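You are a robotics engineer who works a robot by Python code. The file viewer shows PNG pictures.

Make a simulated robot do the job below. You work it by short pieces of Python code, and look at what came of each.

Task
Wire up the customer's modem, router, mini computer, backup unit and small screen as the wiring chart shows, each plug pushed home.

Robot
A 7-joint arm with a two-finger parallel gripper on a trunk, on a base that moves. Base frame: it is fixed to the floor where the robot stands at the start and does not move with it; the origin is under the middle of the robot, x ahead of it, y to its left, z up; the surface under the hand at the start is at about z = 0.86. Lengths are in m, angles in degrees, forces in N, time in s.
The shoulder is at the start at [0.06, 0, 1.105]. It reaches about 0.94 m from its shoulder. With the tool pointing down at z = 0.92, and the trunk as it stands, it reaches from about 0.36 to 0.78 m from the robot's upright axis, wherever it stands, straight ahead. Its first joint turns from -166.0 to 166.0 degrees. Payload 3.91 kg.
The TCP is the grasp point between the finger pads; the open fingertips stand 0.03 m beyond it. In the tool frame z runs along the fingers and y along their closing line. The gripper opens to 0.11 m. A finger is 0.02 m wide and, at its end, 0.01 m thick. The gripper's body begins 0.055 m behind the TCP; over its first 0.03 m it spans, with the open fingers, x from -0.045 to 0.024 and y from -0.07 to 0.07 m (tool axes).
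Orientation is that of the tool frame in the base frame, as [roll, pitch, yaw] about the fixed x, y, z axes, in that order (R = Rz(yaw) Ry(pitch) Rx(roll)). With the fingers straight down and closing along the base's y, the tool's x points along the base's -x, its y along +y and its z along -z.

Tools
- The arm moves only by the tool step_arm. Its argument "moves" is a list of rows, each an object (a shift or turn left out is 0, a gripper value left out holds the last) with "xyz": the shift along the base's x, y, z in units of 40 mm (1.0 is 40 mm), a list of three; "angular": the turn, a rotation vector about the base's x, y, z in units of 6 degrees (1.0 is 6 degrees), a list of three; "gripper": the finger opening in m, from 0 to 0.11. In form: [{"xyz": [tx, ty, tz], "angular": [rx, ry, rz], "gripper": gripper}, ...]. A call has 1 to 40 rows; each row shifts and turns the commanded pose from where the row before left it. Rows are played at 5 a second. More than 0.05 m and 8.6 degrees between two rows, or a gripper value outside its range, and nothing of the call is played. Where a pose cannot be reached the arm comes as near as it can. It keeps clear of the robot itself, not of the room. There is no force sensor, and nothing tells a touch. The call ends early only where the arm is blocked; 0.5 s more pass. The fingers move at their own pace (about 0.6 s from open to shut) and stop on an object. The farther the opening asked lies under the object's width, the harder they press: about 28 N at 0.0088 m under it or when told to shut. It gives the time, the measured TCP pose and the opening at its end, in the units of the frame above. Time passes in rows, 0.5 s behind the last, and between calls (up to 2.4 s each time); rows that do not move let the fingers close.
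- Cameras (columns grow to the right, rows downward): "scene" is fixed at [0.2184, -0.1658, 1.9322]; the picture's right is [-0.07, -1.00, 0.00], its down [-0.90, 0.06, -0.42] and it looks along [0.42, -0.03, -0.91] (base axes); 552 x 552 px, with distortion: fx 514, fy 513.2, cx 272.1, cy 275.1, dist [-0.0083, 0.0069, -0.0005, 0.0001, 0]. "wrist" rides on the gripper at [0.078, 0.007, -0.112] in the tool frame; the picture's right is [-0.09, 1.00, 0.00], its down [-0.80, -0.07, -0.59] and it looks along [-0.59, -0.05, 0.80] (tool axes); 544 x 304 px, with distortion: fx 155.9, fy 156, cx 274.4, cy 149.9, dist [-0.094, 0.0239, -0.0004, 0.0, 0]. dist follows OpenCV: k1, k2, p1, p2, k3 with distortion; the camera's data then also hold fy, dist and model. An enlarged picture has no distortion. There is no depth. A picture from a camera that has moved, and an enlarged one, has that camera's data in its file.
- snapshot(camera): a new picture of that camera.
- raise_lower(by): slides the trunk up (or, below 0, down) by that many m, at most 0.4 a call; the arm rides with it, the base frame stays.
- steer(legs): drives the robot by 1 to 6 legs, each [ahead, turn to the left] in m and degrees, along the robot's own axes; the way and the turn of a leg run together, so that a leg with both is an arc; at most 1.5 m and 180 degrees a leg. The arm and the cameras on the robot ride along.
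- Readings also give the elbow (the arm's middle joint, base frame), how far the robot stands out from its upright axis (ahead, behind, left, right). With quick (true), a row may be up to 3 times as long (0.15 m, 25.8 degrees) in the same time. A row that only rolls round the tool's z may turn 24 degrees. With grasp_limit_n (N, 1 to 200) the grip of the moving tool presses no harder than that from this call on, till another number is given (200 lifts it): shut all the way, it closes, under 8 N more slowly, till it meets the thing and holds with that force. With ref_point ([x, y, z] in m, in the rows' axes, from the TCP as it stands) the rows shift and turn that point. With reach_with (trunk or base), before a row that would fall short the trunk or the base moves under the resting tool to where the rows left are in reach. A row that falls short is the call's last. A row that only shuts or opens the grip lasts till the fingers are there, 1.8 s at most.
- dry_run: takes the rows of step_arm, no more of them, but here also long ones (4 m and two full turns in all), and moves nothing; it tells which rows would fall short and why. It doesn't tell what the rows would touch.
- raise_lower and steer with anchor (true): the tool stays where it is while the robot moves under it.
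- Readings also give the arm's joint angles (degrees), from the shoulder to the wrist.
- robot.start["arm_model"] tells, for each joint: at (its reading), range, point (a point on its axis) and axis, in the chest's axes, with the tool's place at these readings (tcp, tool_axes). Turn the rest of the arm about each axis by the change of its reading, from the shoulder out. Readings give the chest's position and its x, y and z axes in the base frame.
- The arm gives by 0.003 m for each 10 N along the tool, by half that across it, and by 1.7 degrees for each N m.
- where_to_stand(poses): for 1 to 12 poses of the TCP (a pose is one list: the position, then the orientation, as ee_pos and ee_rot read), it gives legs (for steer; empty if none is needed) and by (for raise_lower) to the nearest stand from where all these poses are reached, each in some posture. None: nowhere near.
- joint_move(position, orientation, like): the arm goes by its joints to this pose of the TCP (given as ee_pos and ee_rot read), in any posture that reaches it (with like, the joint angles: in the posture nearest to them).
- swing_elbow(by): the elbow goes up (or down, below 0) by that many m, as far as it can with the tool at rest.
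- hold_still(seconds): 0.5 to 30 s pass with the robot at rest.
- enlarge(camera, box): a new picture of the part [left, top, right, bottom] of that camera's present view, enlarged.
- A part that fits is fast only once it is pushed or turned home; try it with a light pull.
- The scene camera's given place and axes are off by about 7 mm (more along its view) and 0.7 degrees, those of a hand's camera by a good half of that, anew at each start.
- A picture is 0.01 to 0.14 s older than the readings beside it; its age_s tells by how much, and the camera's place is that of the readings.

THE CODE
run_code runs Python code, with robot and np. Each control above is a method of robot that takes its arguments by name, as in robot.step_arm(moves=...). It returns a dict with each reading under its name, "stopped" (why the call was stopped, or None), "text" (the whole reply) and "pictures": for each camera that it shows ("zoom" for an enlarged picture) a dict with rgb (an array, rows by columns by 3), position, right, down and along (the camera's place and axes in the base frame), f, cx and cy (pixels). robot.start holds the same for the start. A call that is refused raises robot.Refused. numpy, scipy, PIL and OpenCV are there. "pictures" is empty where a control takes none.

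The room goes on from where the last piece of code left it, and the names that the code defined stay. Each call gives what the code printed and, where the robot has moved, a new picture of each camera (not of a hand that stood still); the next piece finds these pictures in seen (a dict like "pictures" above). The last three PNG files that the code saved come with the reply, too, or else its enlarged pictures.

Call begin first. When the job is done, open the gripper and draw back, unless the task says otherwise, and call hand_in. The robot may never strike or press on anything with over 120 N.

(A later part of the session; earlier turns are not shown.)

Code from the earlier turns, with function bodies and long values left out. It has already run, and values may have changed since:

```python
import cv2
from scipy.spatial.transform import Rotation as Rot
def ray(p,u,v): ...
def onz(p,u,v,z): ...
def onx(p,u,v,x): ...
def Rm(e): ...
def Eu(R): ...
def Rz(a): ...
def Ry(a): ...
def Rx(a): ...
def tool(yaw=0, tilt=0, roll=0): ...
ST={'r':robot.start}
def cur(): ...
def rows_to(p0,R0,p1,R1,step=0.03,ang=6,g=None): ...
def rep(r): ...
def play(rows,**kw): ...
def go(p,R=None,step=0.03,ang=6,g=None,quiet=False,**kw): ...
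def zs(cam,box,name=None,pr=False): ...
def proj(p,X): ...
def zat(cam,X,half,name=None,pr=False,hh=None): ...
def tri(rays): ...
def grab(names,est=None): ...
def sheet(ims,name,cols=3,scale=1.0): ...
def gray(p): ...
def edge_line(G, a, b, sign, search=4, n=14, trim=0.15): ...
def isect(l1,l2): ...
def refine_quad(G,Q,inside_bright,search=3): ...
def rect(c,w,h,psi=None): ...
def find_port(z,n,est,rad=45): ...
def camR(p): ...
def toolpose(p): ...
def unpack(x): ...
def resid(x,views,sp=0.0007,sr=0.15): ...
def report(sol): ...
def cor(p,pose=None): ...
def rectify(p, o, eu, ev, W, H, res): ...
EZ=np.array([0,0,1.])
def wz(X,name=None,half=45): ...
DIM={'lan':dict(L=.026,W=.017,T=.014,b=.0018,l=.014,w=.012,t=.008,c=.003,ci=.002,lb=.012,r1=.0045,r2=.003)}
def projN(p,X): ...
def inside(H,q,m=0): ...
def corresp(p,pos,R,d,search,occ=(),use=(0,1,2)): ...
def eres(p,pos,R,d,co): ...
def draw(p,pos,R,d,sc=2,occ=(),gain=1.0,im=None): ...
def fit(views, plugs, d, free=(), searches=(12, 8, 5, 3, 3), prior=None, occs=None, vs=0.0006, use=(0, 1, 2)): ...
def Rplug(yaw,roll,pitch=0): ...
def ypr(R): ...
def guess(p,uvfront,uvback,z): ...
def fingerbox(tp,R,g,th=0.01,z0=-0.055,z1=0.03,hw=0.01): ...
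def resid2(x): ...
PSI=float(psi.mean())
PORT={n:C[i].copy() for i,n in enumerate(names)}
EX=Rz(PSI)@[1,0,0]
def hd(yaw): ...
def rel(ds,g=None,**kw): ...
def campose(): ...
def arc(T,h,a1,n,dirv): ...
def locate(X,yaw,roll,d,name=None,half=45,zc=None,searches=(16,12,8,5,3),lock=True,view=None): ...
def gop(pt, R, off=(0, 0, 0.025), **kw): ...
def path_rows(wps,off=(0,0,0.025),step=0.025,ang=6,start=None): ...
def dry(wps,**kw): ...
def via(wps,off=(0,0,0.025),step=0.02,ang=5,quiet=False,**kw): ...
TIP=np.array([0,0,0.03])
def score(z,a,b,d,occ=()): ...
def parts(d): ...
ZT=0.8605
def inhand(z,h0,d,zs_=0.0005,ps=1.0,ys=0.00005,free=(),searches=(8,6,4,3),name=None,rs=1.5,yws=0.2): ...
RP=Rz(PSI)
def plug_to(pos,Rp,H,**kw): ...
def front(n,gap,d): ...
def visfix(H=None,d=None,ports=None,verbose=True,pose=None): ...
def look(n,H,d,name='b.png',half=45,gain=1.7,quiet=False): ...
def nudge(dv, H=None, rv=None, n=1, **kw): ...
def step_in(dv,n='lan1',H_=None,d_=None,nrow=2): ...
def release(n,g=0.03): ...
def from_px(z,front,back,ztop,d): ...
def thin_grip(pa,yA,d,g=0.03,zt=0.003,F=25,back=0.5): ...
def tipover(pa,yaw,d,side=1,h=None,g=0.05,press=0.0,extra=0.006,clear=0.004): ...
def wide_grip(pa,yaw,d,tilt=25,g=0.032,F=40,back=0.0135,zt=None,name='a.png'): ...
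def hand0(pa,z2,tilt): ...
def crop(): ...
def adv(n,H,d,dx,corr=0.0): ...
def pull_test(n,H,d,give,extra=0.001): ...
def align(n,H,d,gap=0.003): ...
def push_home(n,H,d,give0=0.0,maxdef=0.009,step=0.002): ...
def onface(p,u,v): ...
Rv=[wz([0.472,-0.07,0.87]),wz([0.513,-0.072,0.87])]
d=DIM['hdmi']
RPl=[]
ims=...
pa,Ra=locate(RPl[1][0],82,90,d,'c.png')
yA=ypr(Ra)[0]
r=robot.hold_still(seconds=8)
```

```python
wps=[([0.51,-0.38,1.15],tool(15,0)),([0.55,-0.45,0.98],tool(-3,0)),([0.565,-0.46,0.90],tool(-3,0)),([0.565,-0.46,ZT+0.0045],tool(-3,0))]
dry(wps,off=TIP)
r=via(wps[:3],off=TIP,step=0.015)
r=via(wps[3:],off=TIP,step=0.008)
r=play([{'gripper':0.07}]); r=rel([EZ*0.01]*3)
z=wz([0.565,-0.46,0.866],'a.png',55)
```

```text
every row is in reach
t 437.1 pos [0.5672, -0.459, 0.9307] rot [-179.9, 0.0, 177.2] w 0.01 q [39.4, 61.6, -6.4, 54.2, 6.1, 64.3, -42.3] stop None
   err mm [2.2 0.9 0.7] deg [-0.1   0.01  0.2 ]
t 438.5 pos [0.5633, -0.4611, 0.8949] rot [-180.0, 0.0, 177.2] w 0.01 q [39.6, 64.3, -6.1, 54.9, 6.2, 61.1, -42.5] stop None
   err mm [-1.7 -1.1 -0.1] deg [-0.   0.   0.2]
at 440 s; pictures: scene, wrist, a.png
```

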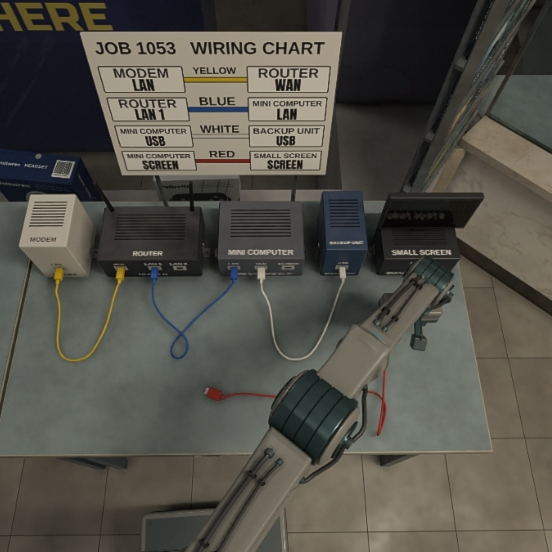

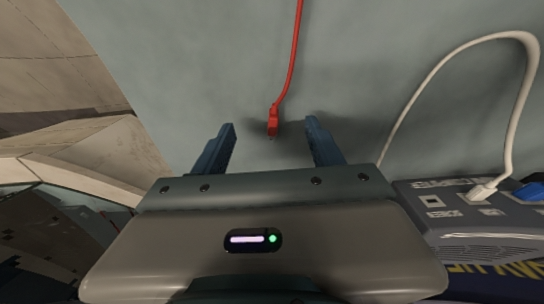

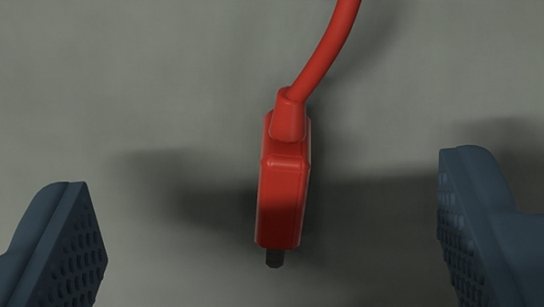

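```python
z0=z
r=via([([0.55,-0.45,0.92],tool(-40,10)),([0.555,-0.46,0.90],tool(-75,20))],off=TIP,ang=7)
z1=wz([0.56,-0.46,0.87],'a.png',60)
za=zs('scene',[280,280,500,500],'b.png')
```

```text
t 443.3 pos [0.5531, -0.45, 0.9299] rot [179.6, 20.2, 104.7] w 0.0702 q [21.4, 54.0, -29.2, 79.9, 19.5, 34.7, 24.6] stop None
   err mm [0.9 0.  1.7] deg [-0.1  -0.41 -0.16]
at 443 s; pictures: scene, wrist, a.png, b.png
```

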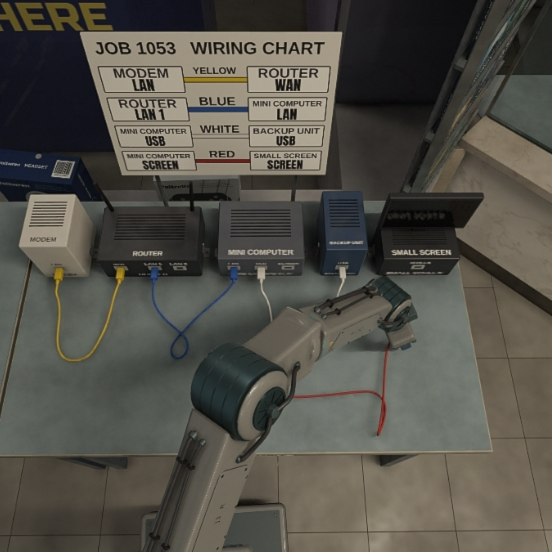

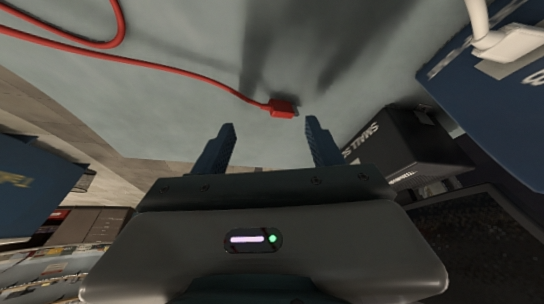

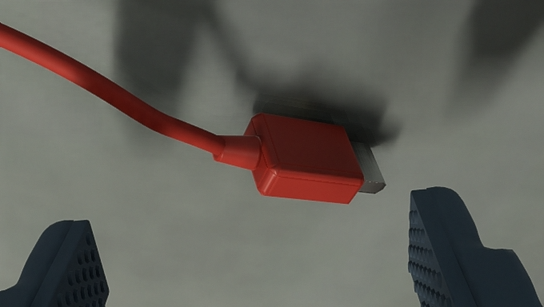

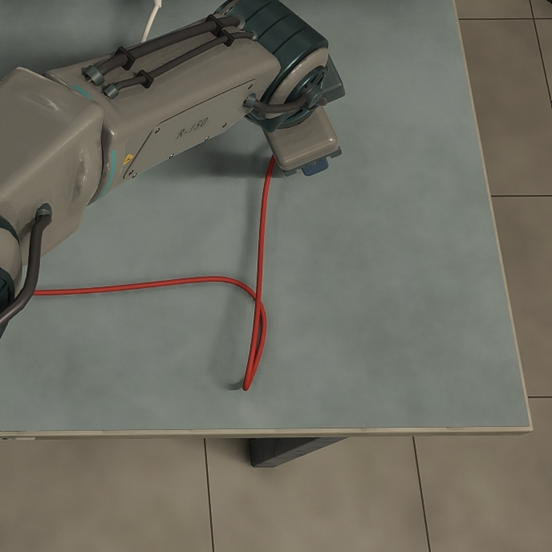

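```python
Xf,er=tri([ray(z0,277,247),ray(z1,355,196)]); Xb,er2=tri([ray(z0,284,160),ray(z1,268,183)]); print(Xf,er,Xb,er2)
yw=np.degrees(np.arctan2(*(Xf-Xb)[[1,0]])); pit=np.degrees(np.arcsin((Xb-Xf)[2]/np.linalg.norm(Xb-Xf))); print(yw,pit)
r=via([([0.555,-0.455,0.915],tool(-40,10)),((Xf+Xb)/2+[0,0,0.025],tool(yw,0))],off=TIP,ang=7,quiet=True)
pa=Xf.copy(); pa[2]=ZT+0.01
z=tipover(pa,yw,d,side=-1,h=0.017,g=0.06)
```

```text
[ 0.5823 -0.4617  0.8792] [np.float64(0.49320273871016107), np.float64(0.49320273871004333)] [ 0.5584 -0.4564  0.883 ] [np.float64(0.2681594350873925), np.float64(0.2681594350873226)]
-12.539082513591168 8.718786761784369
start err [ 0.1 -0.3 -1.4]
at 453 s; pictures: scene, wrist, b.png
```

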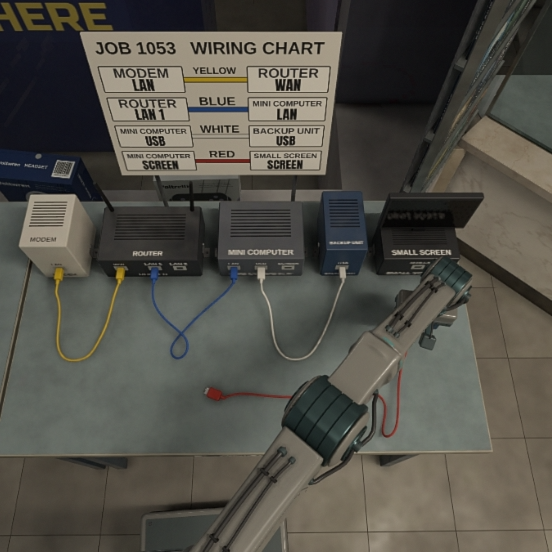

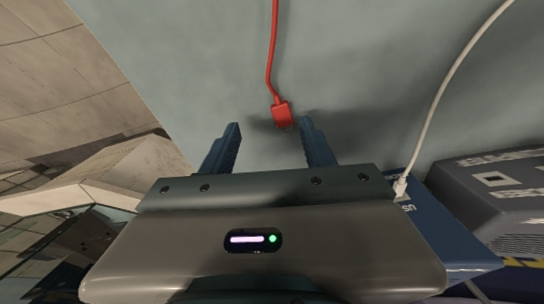

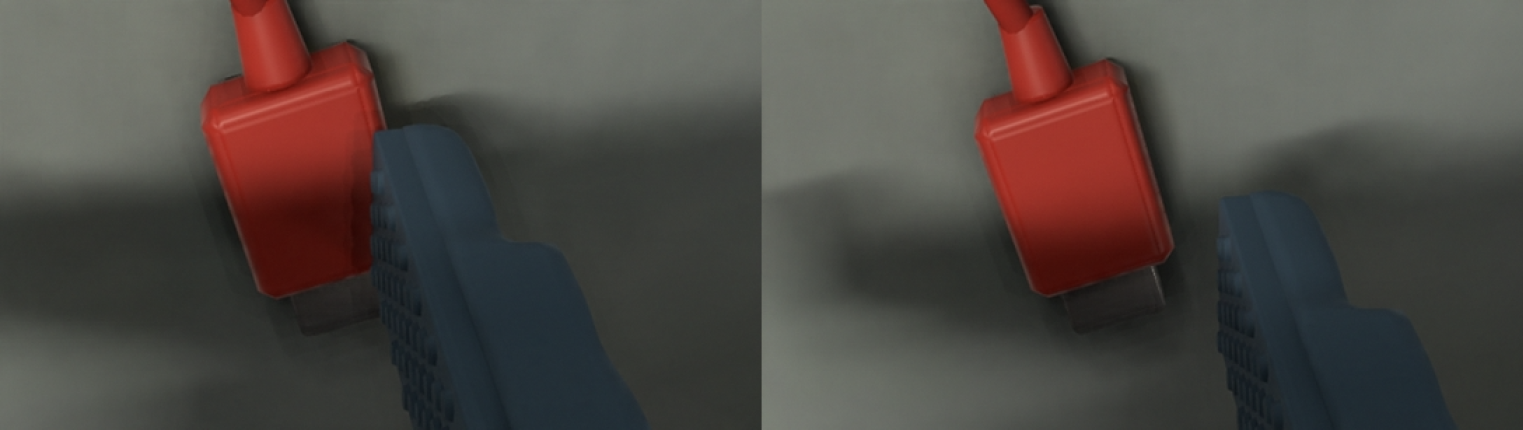

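```python
pa,yA=from_px(z,((1106-762)/1.4,278/1.4),((1055-762)/1.4,113/1.4),ZT+.0105,d); pa[2]=ZT+.00525
pa,Ra=locate(pa,yA,0,d,None,view=z); yA=ypr(Ra)[0]
c=pa-0.0135*hd(yA); c[2]=ZT+0.035
r=via([(c,tool(yA,33))],off=TIP); r=play([{'gripper':0.038}])
pa2,Ra2=locate(pa,yA,0,d,'c.png'); pa=(pa+pa2)/2; yA=ypr(Ra2)[0]
z1,z2,z3=wide_grip(pa,yA,d,tilt=33,g=0.036,zt=0.0066)
H=inhand(z3,hand0(pa,z2,33),d,name='b.png',rs=0.3,ps=0.4,searches=(12,8,5,3))
dry([(front('scr',0.04,d),RP@H[1].T),(front('scr',-0.022,d),RP@H[1].T)],off=H[0]); print(ST['r']['text'])
```

```text
px guess [ 0.5775 -0.4775  0.871 ] -0.2 25.0
plug [ 0.5778 -0.4775  0.8662] [1.  0.7 1.1] score 93
t 455.5 pos [0.5484, -0.477, 0.9209] rot [-180.0, 33.4, -179.0] w 0.0595 q [64.8, 55.0, 21.2, 80.0, 21.1, 29.0, -73.3] stop None
   err mm [0.6 1.  0.4] deg [ 0.01 -0.4   0.02]
plug [ 0.5776 -0.4771  0.8656] [ 0.7  0.7 -0.1] score 95
at [-0.3  0.8 -0.6]
grip 0.02
in hand [-11.7  -0.   38.2] d(plug frame) [ 0.46 -0.   -0.26] rot [ 0.3  0.8 -0.3] score 48 {}
every row is in reach
t: 461.6
ee_pos: [0.5488, -0.4767, 0.9229]
ee_rot: [-179.6, 32.8, -178.8]
gripper_width: 0.02
joint angles: [64.4, 54.7, 20.7, 80.0, 20.5, 29.2, -72.5]
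elbow: [0.2175, -0.2964, 1.2986]
joints allow a turn about the tool's z of: [270.0, -150.0]
trunk travel left (down, up): [-0.55, 0.06]
robot x, y, heading: [-0.0011, -0.0017, -0.2]
stands out: [0.572, 0.25, 0.258, 0.534]
chest position: [-0.0008, -0.0005, 1.1054]
chest axes: [[1.0, 0.0, -0.0001], [0.0, 1.0, 0.0003], [0.0001, -0.0003, 1.0]]
at 462 s; pictures: scene, wrist, c.png, a.png, b.png
```

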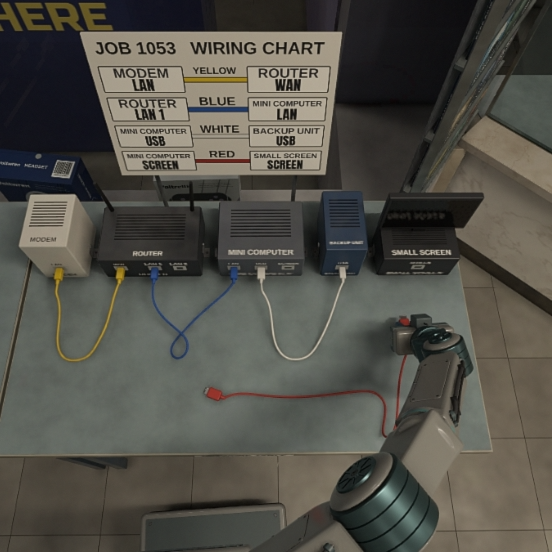

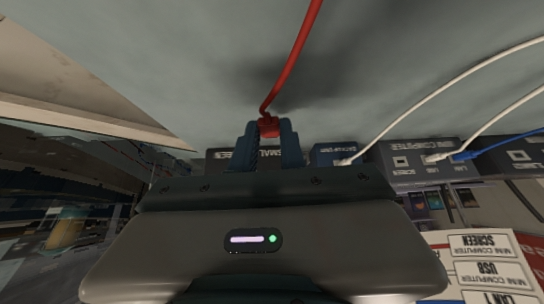

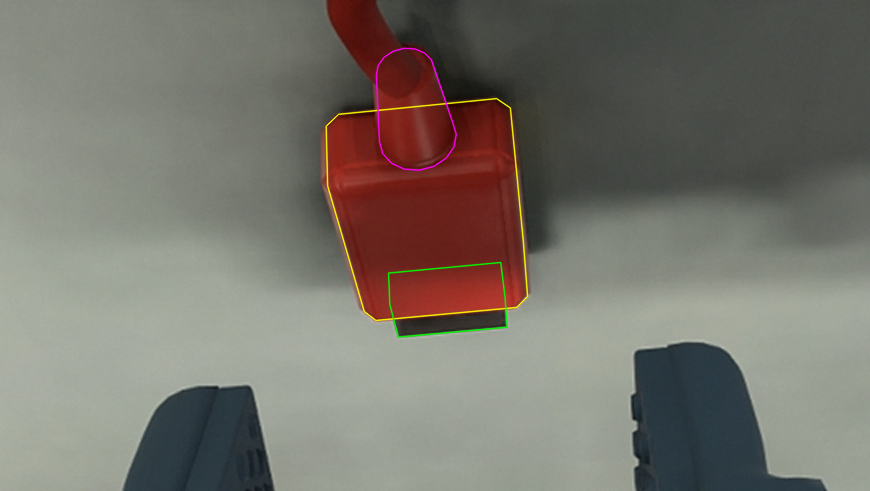

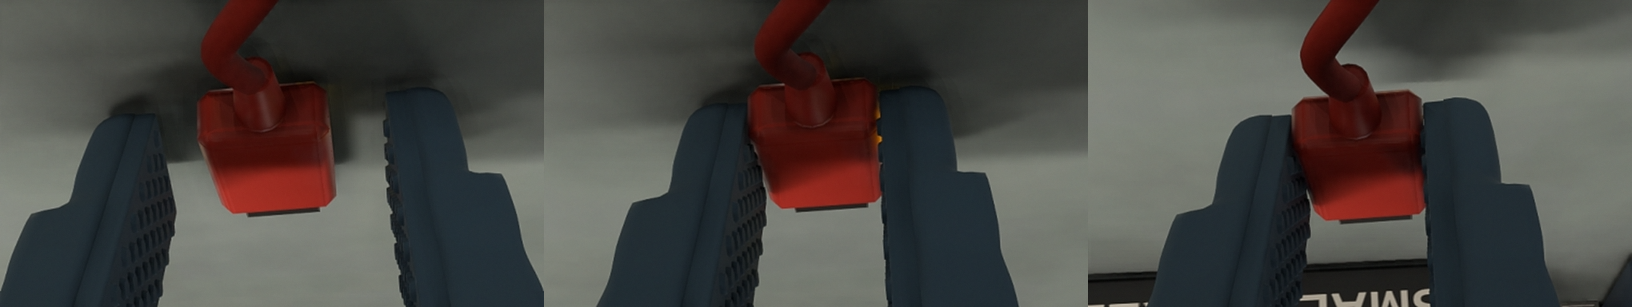

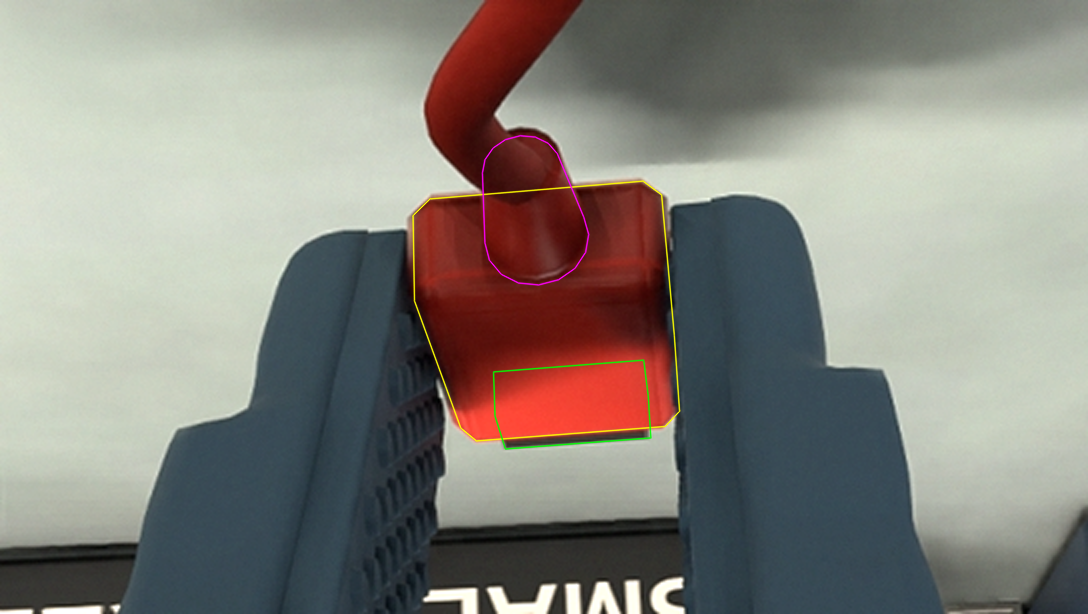

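```python
d.update(W=.021)
H=(H[0],tool(0,33).T)
align('scr',H,d); ims=[crop()]
adv('scr',H,d,0.0025,0.3); adv('scr',H,d,0.0025,0.3)
sheet(ims,'b.png',3); rep(ST['r'])
```

```text
visfix [ 0.19  0.58  0.04  0.03 -0.   -0.01] n 50 rms 0.45 ['scr', 'bk']
tip rel. port (fwd,left,up) mm [-14.13   2.11   0.02] ang [-0.1  -0.31 -0.27]
tip rel. port (fwd,left,up) mm [-6.42  0.38 -0.52] ang [0.32 0.23 0.24]
tip rel. port (fwd,left,up) mm [-3.92 -0.03 -0.29] ang [0.32 0.27 0.25]
tip rel. port (fwd,left,up) mm [-1.6   0.25 -0.25] ang [0.36 0.27 0.29]
tip rel. port (fwd,left,up) mm [0.23 0.14 0.09] ang [0.27 0.24 0.28]
t 466.9 pos [0.6567, -0.5264, 0.9335] rot [179.6, 32.7, 176.9] w 0.02 q [50.7, 71.1, 11.3, 40.1, 17.1, 47.2, -55.4] stop None
at 467 s; pictures: scene, wrist, b.png
```

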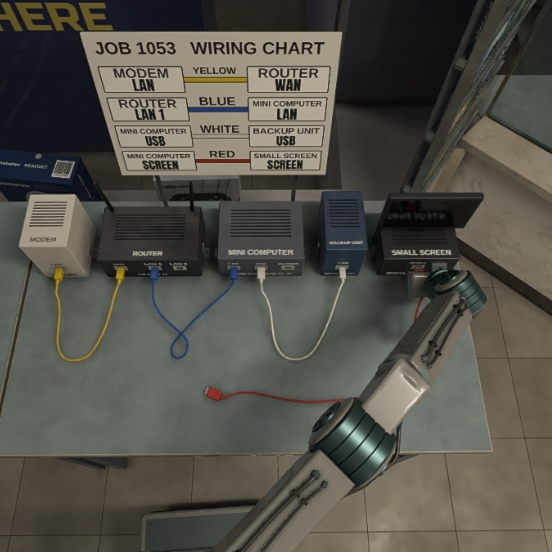

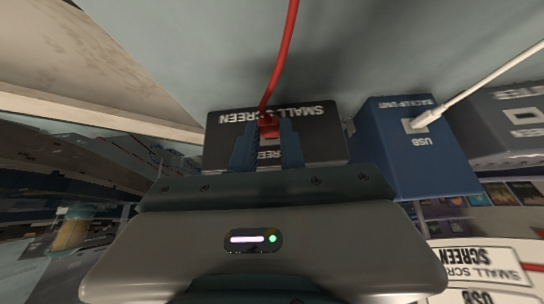

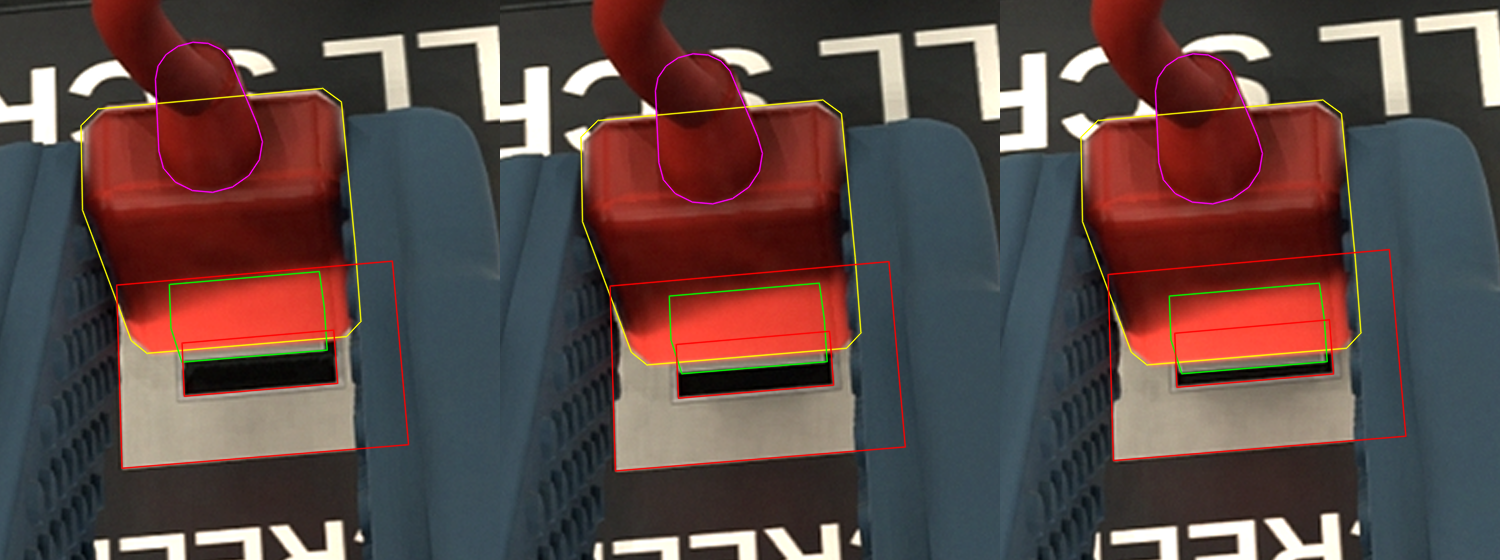

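```python
ims=[]
for i in range(3): adv('scr',H,d,0.0018)
sheet(ims,'b.png',3)
```

```text
tip rel. port (fwd,left,up) mm [ 1.95 -0.12 -0.11] ang [0.37 0.31 0.3 ]
tip rel. port (fwd,left,up) mm [ 2.63 -0.17 -0.22] ang [0.41 0.46 0.36]
tip rel. port (fwd,left,up) mm [ 2.87 -0.3  -0.09] ang [0.43 0.61 0.34]
at 469 s; pictures: scene, wrist, b.png
```

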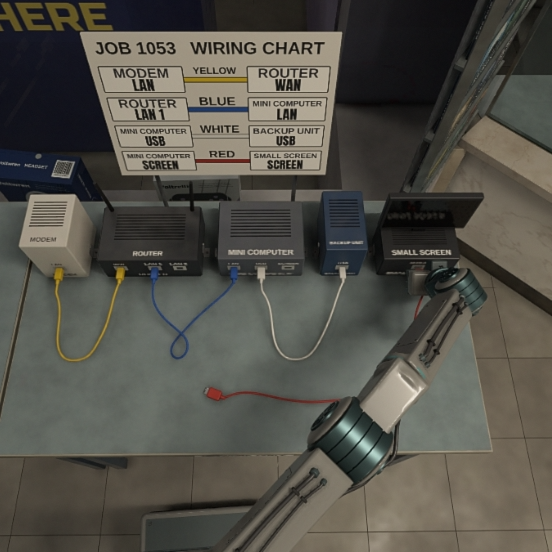

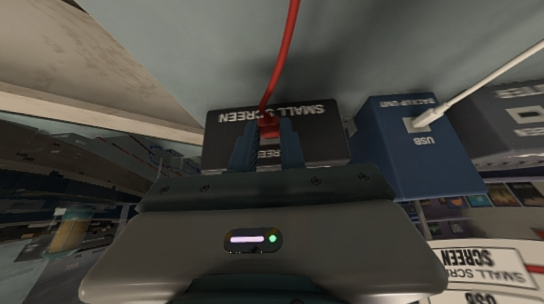

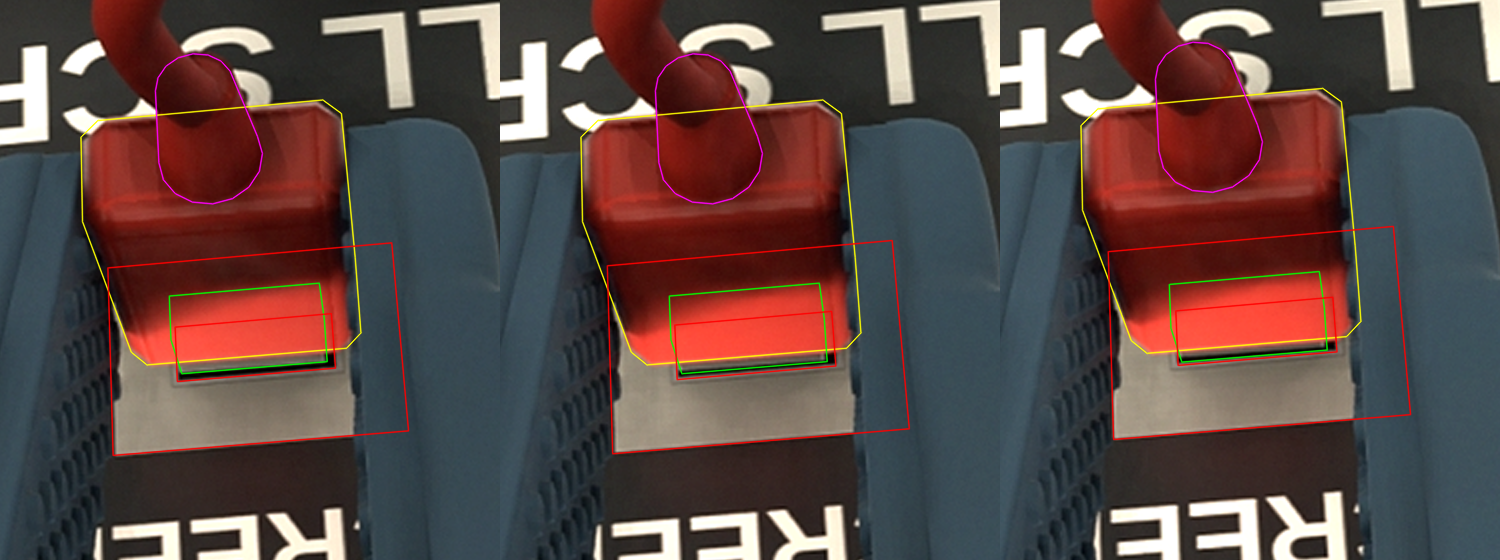

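```python
ims=[]; gv=push_home('scr',H,d,0.0028); keep=[ims[-1]]
if look.e[0]>d['l']-0.0015: pull_test('scr',H,d,gv,0.0015); keep+=ims[-2:]
sheet(keep,'b.png',3); rep(ST['r'])
```

```text
tip rel. port (fwd,left,up) mm [ 4.5   0.19 -0.27] ang [0.5  0.73 0.4 ]
tip rel. port (fwd,left,up) mm [ 4.76 -0.2  -0.03] ang [0.55 0.83 0.45]
tip rel. port (fwd,left,up) mm [ 8.92  0.24 -0.3 ] ang [0.52 0.9  0.47]
tip rel. port (fwd,left,up) mm [ 9.39 -0.08 -0.17] ang [0.53 0.81 0.44]
tip rel. port (fwd,left,up) mm [ 9.34  0.03 -0.2 ] ang [0.26 0.9  0.29]
seated, give 5.9
tip rel. port (fwd,left,up) mm [ 9.38 -0.16 -0.16] ang [0.22 0.41 0.18]
tip rel. port (fwd,left,up) mm [ 9.08 -0.24  0.09] ang [ 0.1   0.22 -0.02]
tip rel. port (fwd,left,up) mm [ 9.14 -0.27  0.05] ang [0.14 0.23 0.03]
t 474.1 pos [0.6647, -0.5267, 0.9337] rot [-180.0, 32.8, 177.0] w 0.02 q [49.7, 72.9, 10.8, 36.2, 16.7, 48.6, -54.2] stop None
at 474 s; pictures: scene, wrist, b.png
```

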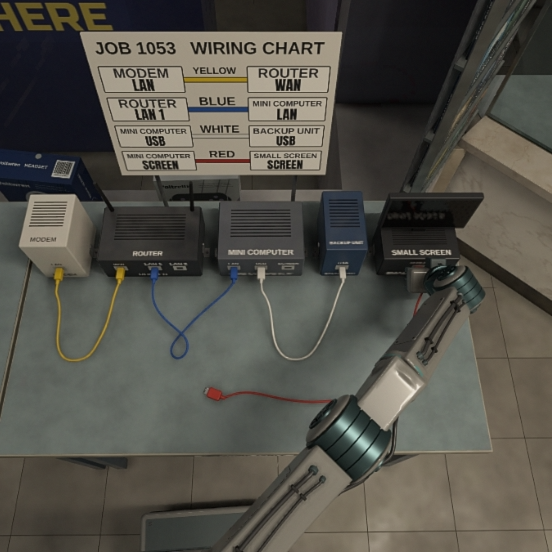

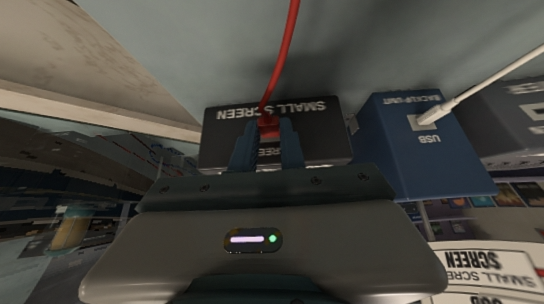

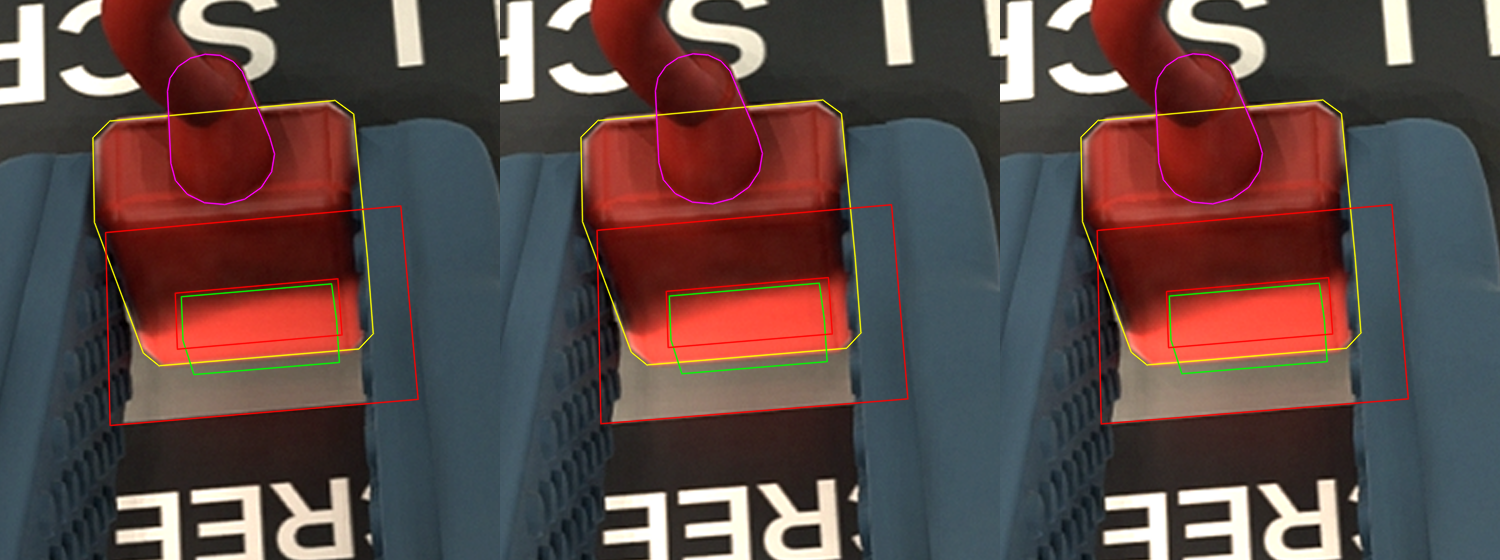

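```python
r=release('scr',0.037)
z=wz(PORT['scr']-EX*0.012,'a.png')
r=via([([0.60,-0.46,1.0],tool(0,20)),([0.50,-0.20,1.0],tool(30,5))],off=TIP,step=0.025)
r=robot.raise_lower(by=-0.10,anchor=True); ST['r']=r
r=via([([0.452,-0.062,0.90],tool(65,10))],off=TIP,step=0.02)
z=wz([0.452,-0.062,0.866],'b.png',55)
```

```text
t 479.7 pos [0.4985, -0.1997, 1.0312] rot [-179.6, 5.1, -150.2] w 0.0367 q [32.5, 23.3, 7.8, 108.7, 1.3, 45.0, -56.2] stop None
   err mm [0.9 1.4 1.3] deg [-0.3  -0.29 -0.24]
t 484.0 pos [0.4495, -0.0648, 0.9282] rot [180.0, 9.7, -114.8] w 0.0367 q [32.3, 14.4, 19.8, 124.6, 7.3, 40.1, -83.9] stop None
   err mm [-0.4  1.8 -1.4] deg [-0.27  0.13  0.2 ]
at 484 s; pictures: scene, wrist, a.png, b.png
```

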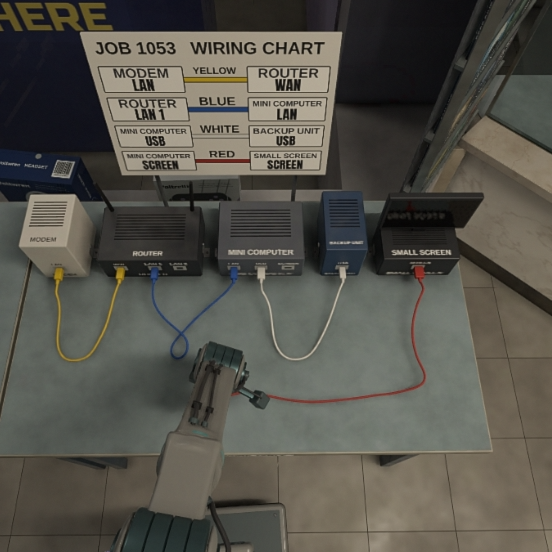

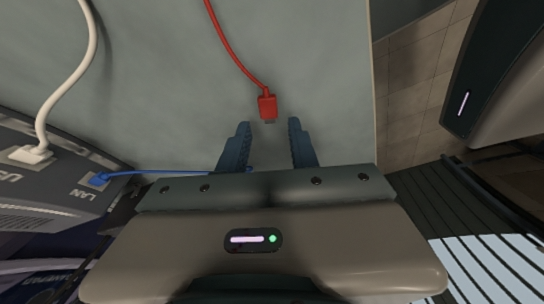

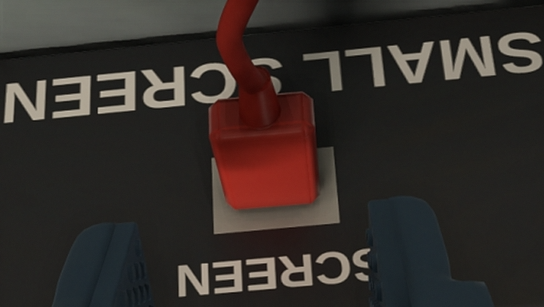

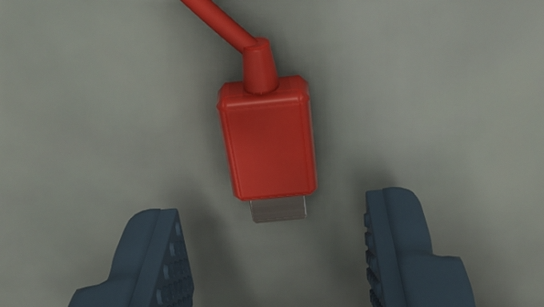

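```python
pa,yA=from_px(z,(275,196),(263,101),ZT+.0105,d); pa[2]=ZT+.00525
pa,Ra=locate(pa,yA,0,d,None,view=z); yA=ypr(Ra)[0]
z1,z2,z3=wide_grip(pa,yA,d,tilt=22,g=0.036,zt=0.0055)
H=inhand(z3,hand0(pa,z2,22),d,name='c.png',rs=0.3,ps=0.4,searches=(12,8,5,3))
if 0.0193<ST['r']['gripper_width']<0.0207:
    H=(H[0],tool(0,22).T)
    r=via([([0.47,-0.08,0.97],tool(55,22)),([0.56,-0.20,0.98],tool(10,22)),(front('mscr',0.06,d)+[0,0,0.03],tool(PSI,22))],off=H[0],step=0.018)
    align('mscr',H,d); ims=[crop()]
    adv('mscr',H,d,0.0025,0.3); adv('mscr',H,d,0.0025,0.3)
    sheet(ims,'b.png',3)
```

```text
px guess [ 0.4554 -0.0548  0.871 ] 64.5 25.2
plug [ 0.4561 -0.0534  0.8653] [65.3 -0.2 -0.7] score 81
at [-0.3 -0.9 -1.5]
grip 0.02
in hand [-13.6  -0.   36.3] d(plug frame) [ 0.88 -0.03  0.55] rot [-0.1  0.   0. ] score 57 {}
t 494.7 pos [0.6159, -0.2327, 0.9656] rot [-179.8, 22.2, 176.6] w 0.02 q [28.1, 29.2, 3.6, 94.8, 10.5, 35.7, -29.3] stop None
   err mm [-0.  -0.8 -0.9] deg [-0.2  -0.19 -0.18]
visfix [-0.87 -0.14  0.41 -0.04 -0.01 -0.02] n 139 rms 0.62 ['mscr', 'musb', 'mlan', 'bk', 'lan2']
tip rel. port (fwd,left,up) mm [-13.18   1.96  -0.7 ] ang [ 0.39 -0.02  0.35]
tip rel. port (fwd,left,up) mm [-5.8   0.03  0.1 ] ang [-0.17 -0.09 -0.14]
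tip rel. port (fwd,left,up) mm [-3.52  1.15 -0.05] ang [-0.14 -0.13 -0.15]
tip rel. port (fwd,left,up) mm [-3.61 -0.13 -0.07] ang [-0.17 -0.13 -0.14]
tip rel. port (fwd,left,up) mm [-1.43  0.03  0.67] ang [-0.18 -0.11 -0.17]
tip rel. port (fwd,left,up) mm [ 0.73  0.11 -0.43] ang [-0.15 -0.05 -0.13]
at 500 s; pictures: scene, wrist, a.png, c.png, b.png
```

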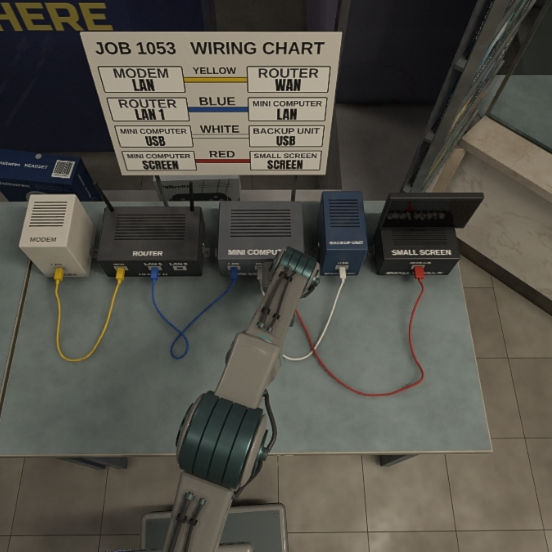

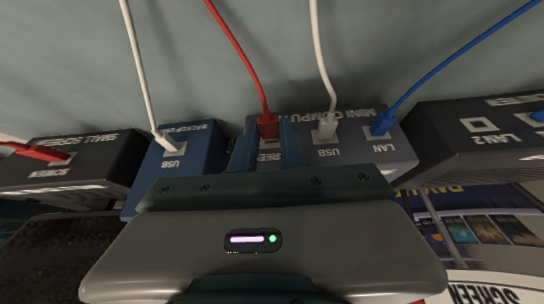

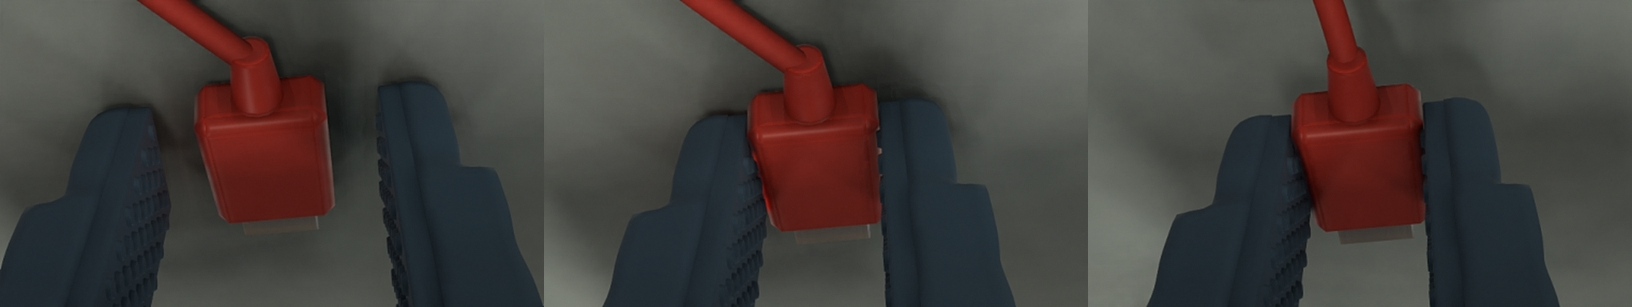

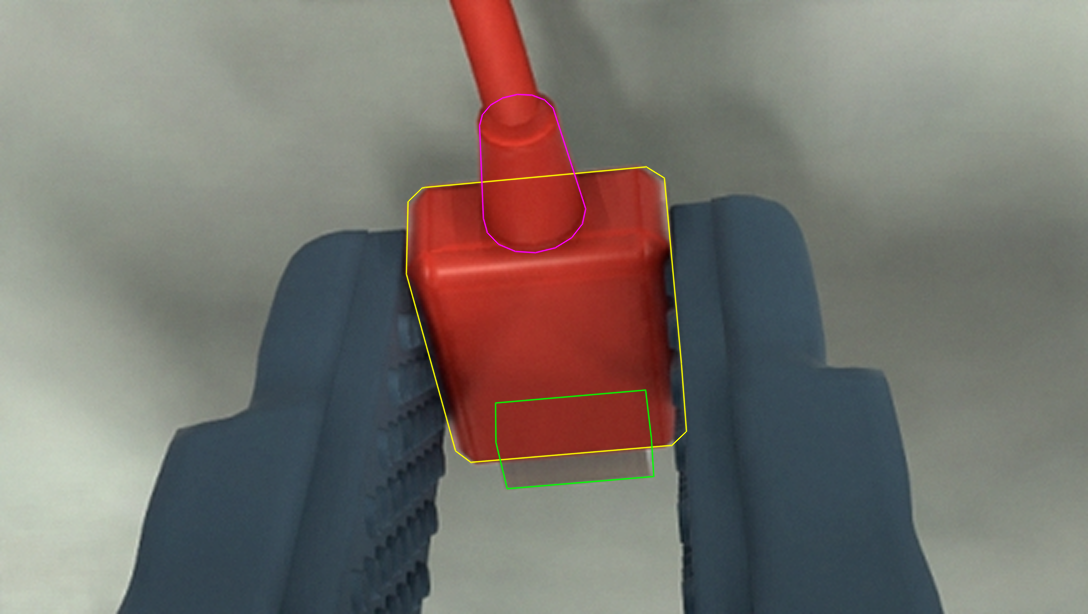

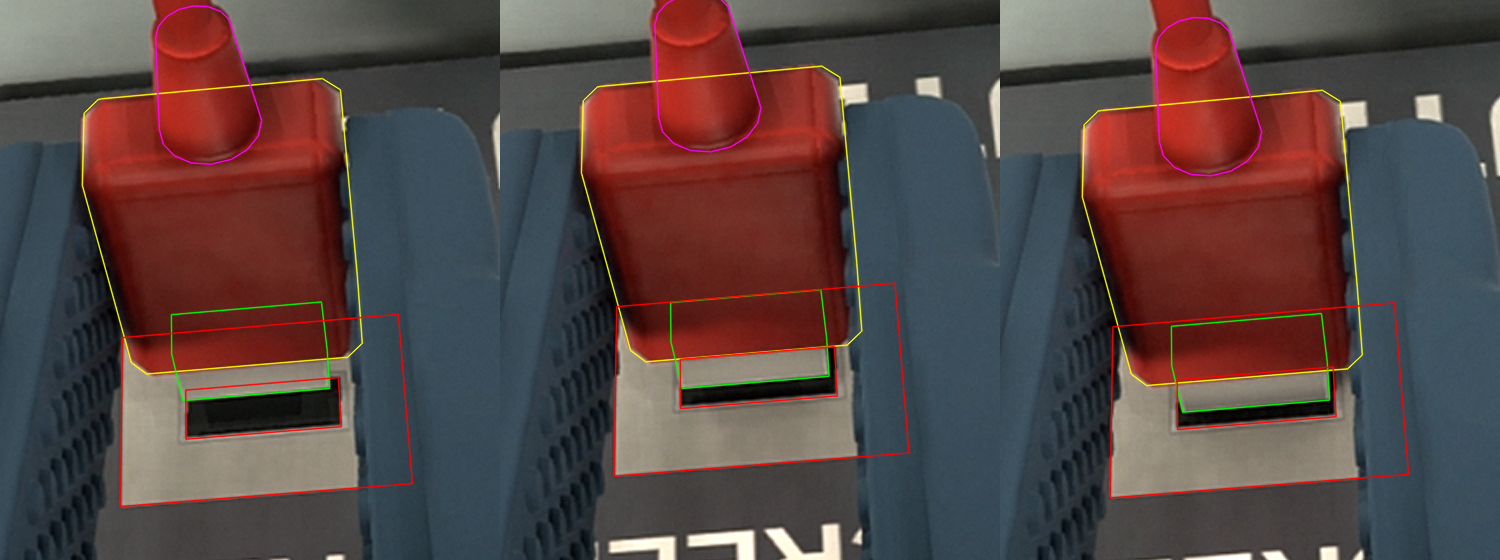

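```python
ims=[]
adv('mscr',H,d,0.0018,0.4); adv('mscr',H,d,0.0018)
sheet(ims,'b.png',3)
```

```text
tip rel. port (fwd,left,up) mm [ 1.56  0.05 -0.62] ang [-0.15  0.12 -0.12]
tip rel. port (fwd,left,up) mm [ 3.07 -0.05 -0.6 ] ang [-0.15  0.14 -0.12]
at 501 s; pictures: scene, wrist, b.png
```

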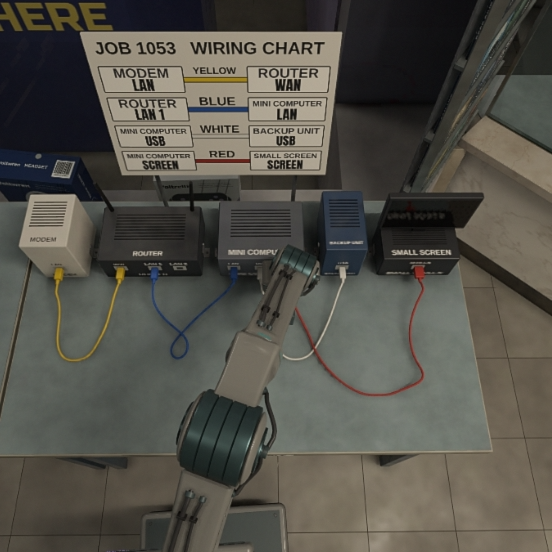

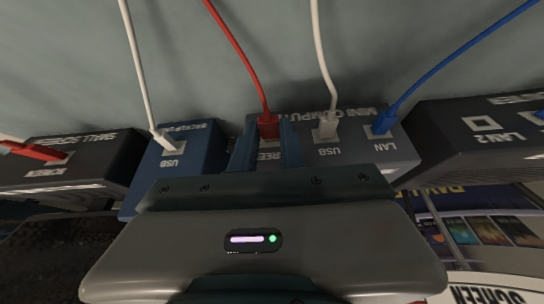

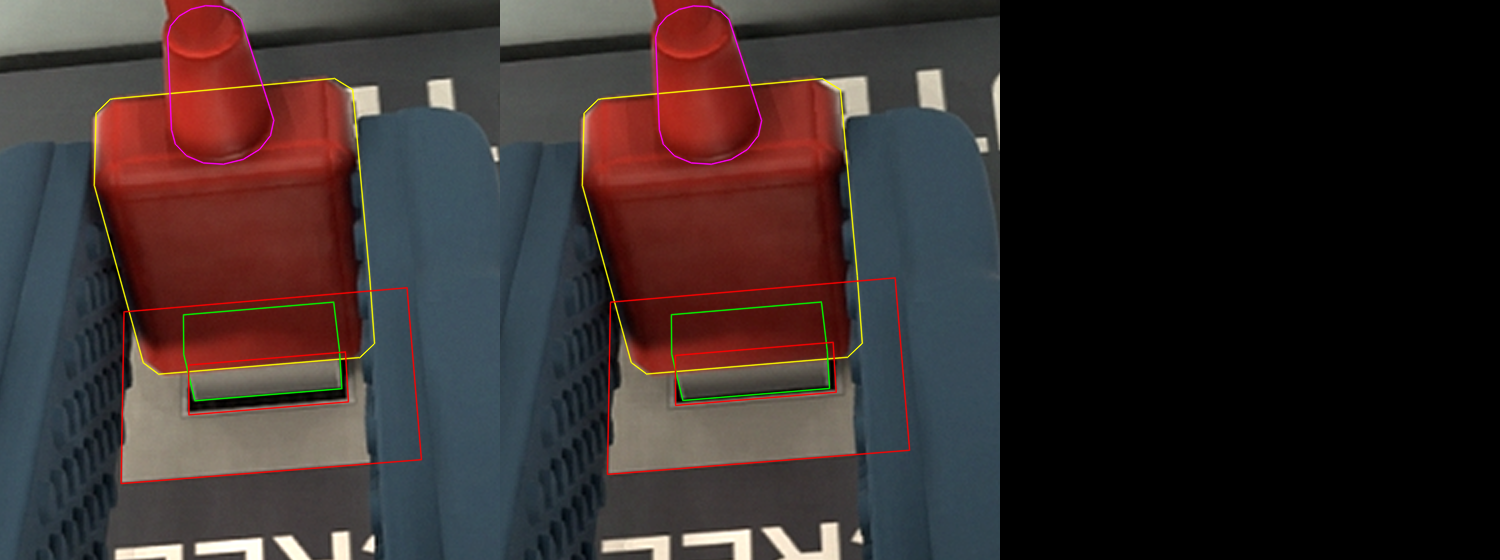

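```python
ims=[]; gv=push_home('mscr',H,d,0.0015); keep=[ims[-1]]
if look.e[0]>d['l']-0.0015: pull_test('mscr',H,d,gv,0.0015); keep+=ims[-2:]
sheet(keep,'b.png',3); rep(ST['r'])
```

```text
tip rel. port (fwd,left,up) mm [ 4.17 -0.17 -0.64] ang [-0.15  0.39 -0.09]
tip rel. port (fwd,left,up) mm [ 5.05 -0.19 -0.68] ang [-0.15  0.56 -0.04]
tip rel. port (fwd,left,up) mm [ 5.77 -0.2  -0.66] ang [-0.15  0.87 -0.01]
tip rel. port (fwd,left,up) mm [ 9.56 -0.19 -0.68] ang [-0.17  0.69 -0.  ]
tip rel. port (fwd,left,up) mm [10.06 -0.19 -0.7 ] ang [-0.16  0.75  0.02]
tip rel. port (fwd,left,up) mm [10.08 -0.21 -0.76] ang [-0.13  0.89  0.06]
seated, give 6.1
tip rel. port (fwd,left,up) mm [10.09 -0.2  -0.66] ang [-0.16  0.5  -0.03]
tip rel. port (fwd,left,up) mm [10.05 -0.22 -0.62] ang [-0.15 -0.08 -0.13]
tip rel. port (fwd,left,up) mm [10.06 -0.21 -0.66] ang [-0.14  0.22 -0.07]
t 506.8 pos [0.6866, -0.2371, 0.9359] rot [-179.9, 22.0, 176.6] w 0.02 q [24.2, 40.6, 2.2, 79.7, 8.9, 39.3, -25.3] stop None
at 507 s; pictures: scene, wrist, b.png
```

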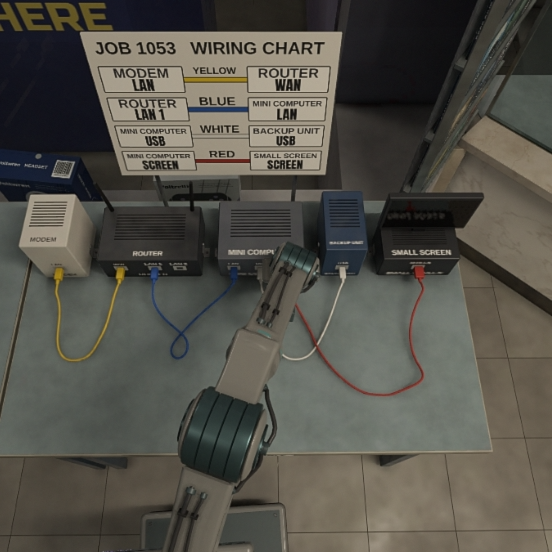

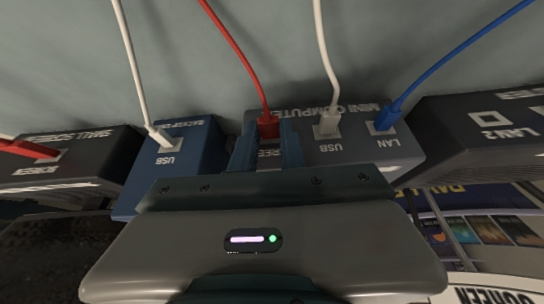

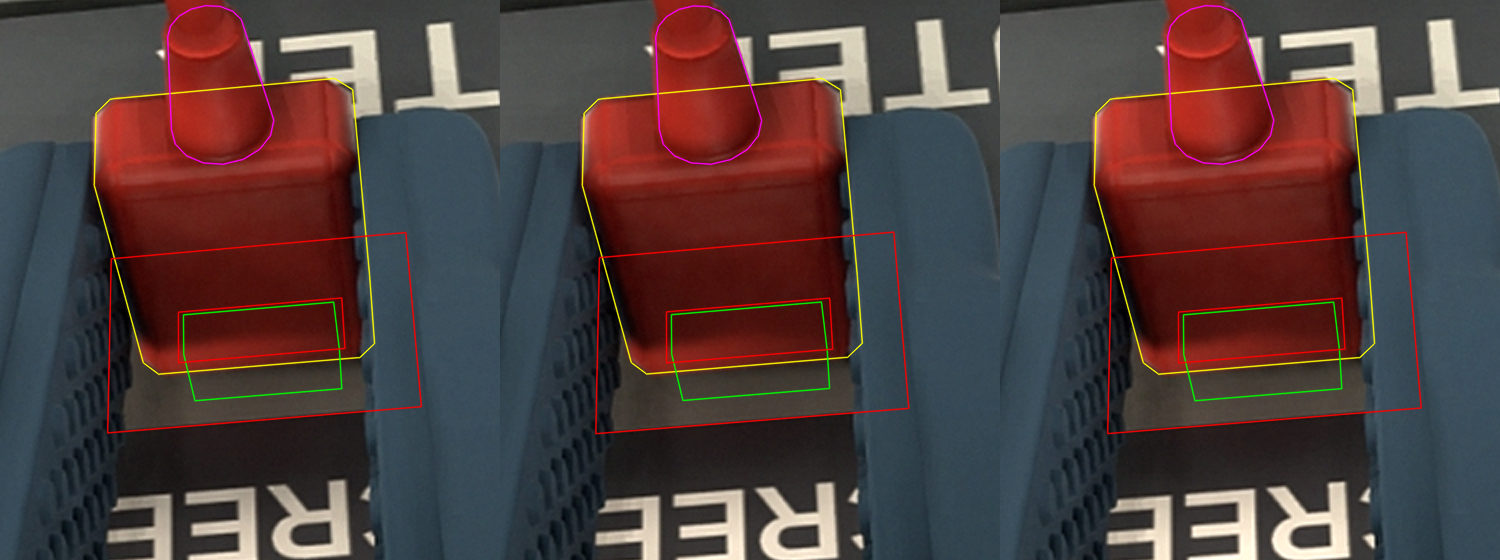

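```python
r=release('mscr',0.035)
r=via([([0.62,-0.24,1.0],tool(-3,15))],off=TIP,quiet=True); r=play([{'gripper':0.11}])
chk={}
def peek(ns):
    for n in ns:
        z=wz(PORT[n]-EX*0.008); im=np.clip(z['rgb']*1.5,0,255).astype(np.uint8)[::-1,::-1].copy()
        cv2.putText(im,n,(5,20),0,0.7,(0,255,0),2); chk[n]=im
r=via([([0.645,-0.27,0.985],tool(-15,10))],off=TIP,quiet=True); peek(['scr','bk','mlan','musb'])
r=via([([0.655,-0.10,0.985],tool(-3,10))],off=TIP,quiet=True); peek(['mscr','lan1','wan'])
r=via([([0.66,0.10,0.985],tool(-3,10))],off=TIP,quiet=True); peek(['modem'])
sheet([chk[n] for n in ('modem','wan','lan1','mlan','musb','mscr','bk','scr')],'a.png',3)
```

```text
at 517 s; pictures: scene, wrist, a.png
```

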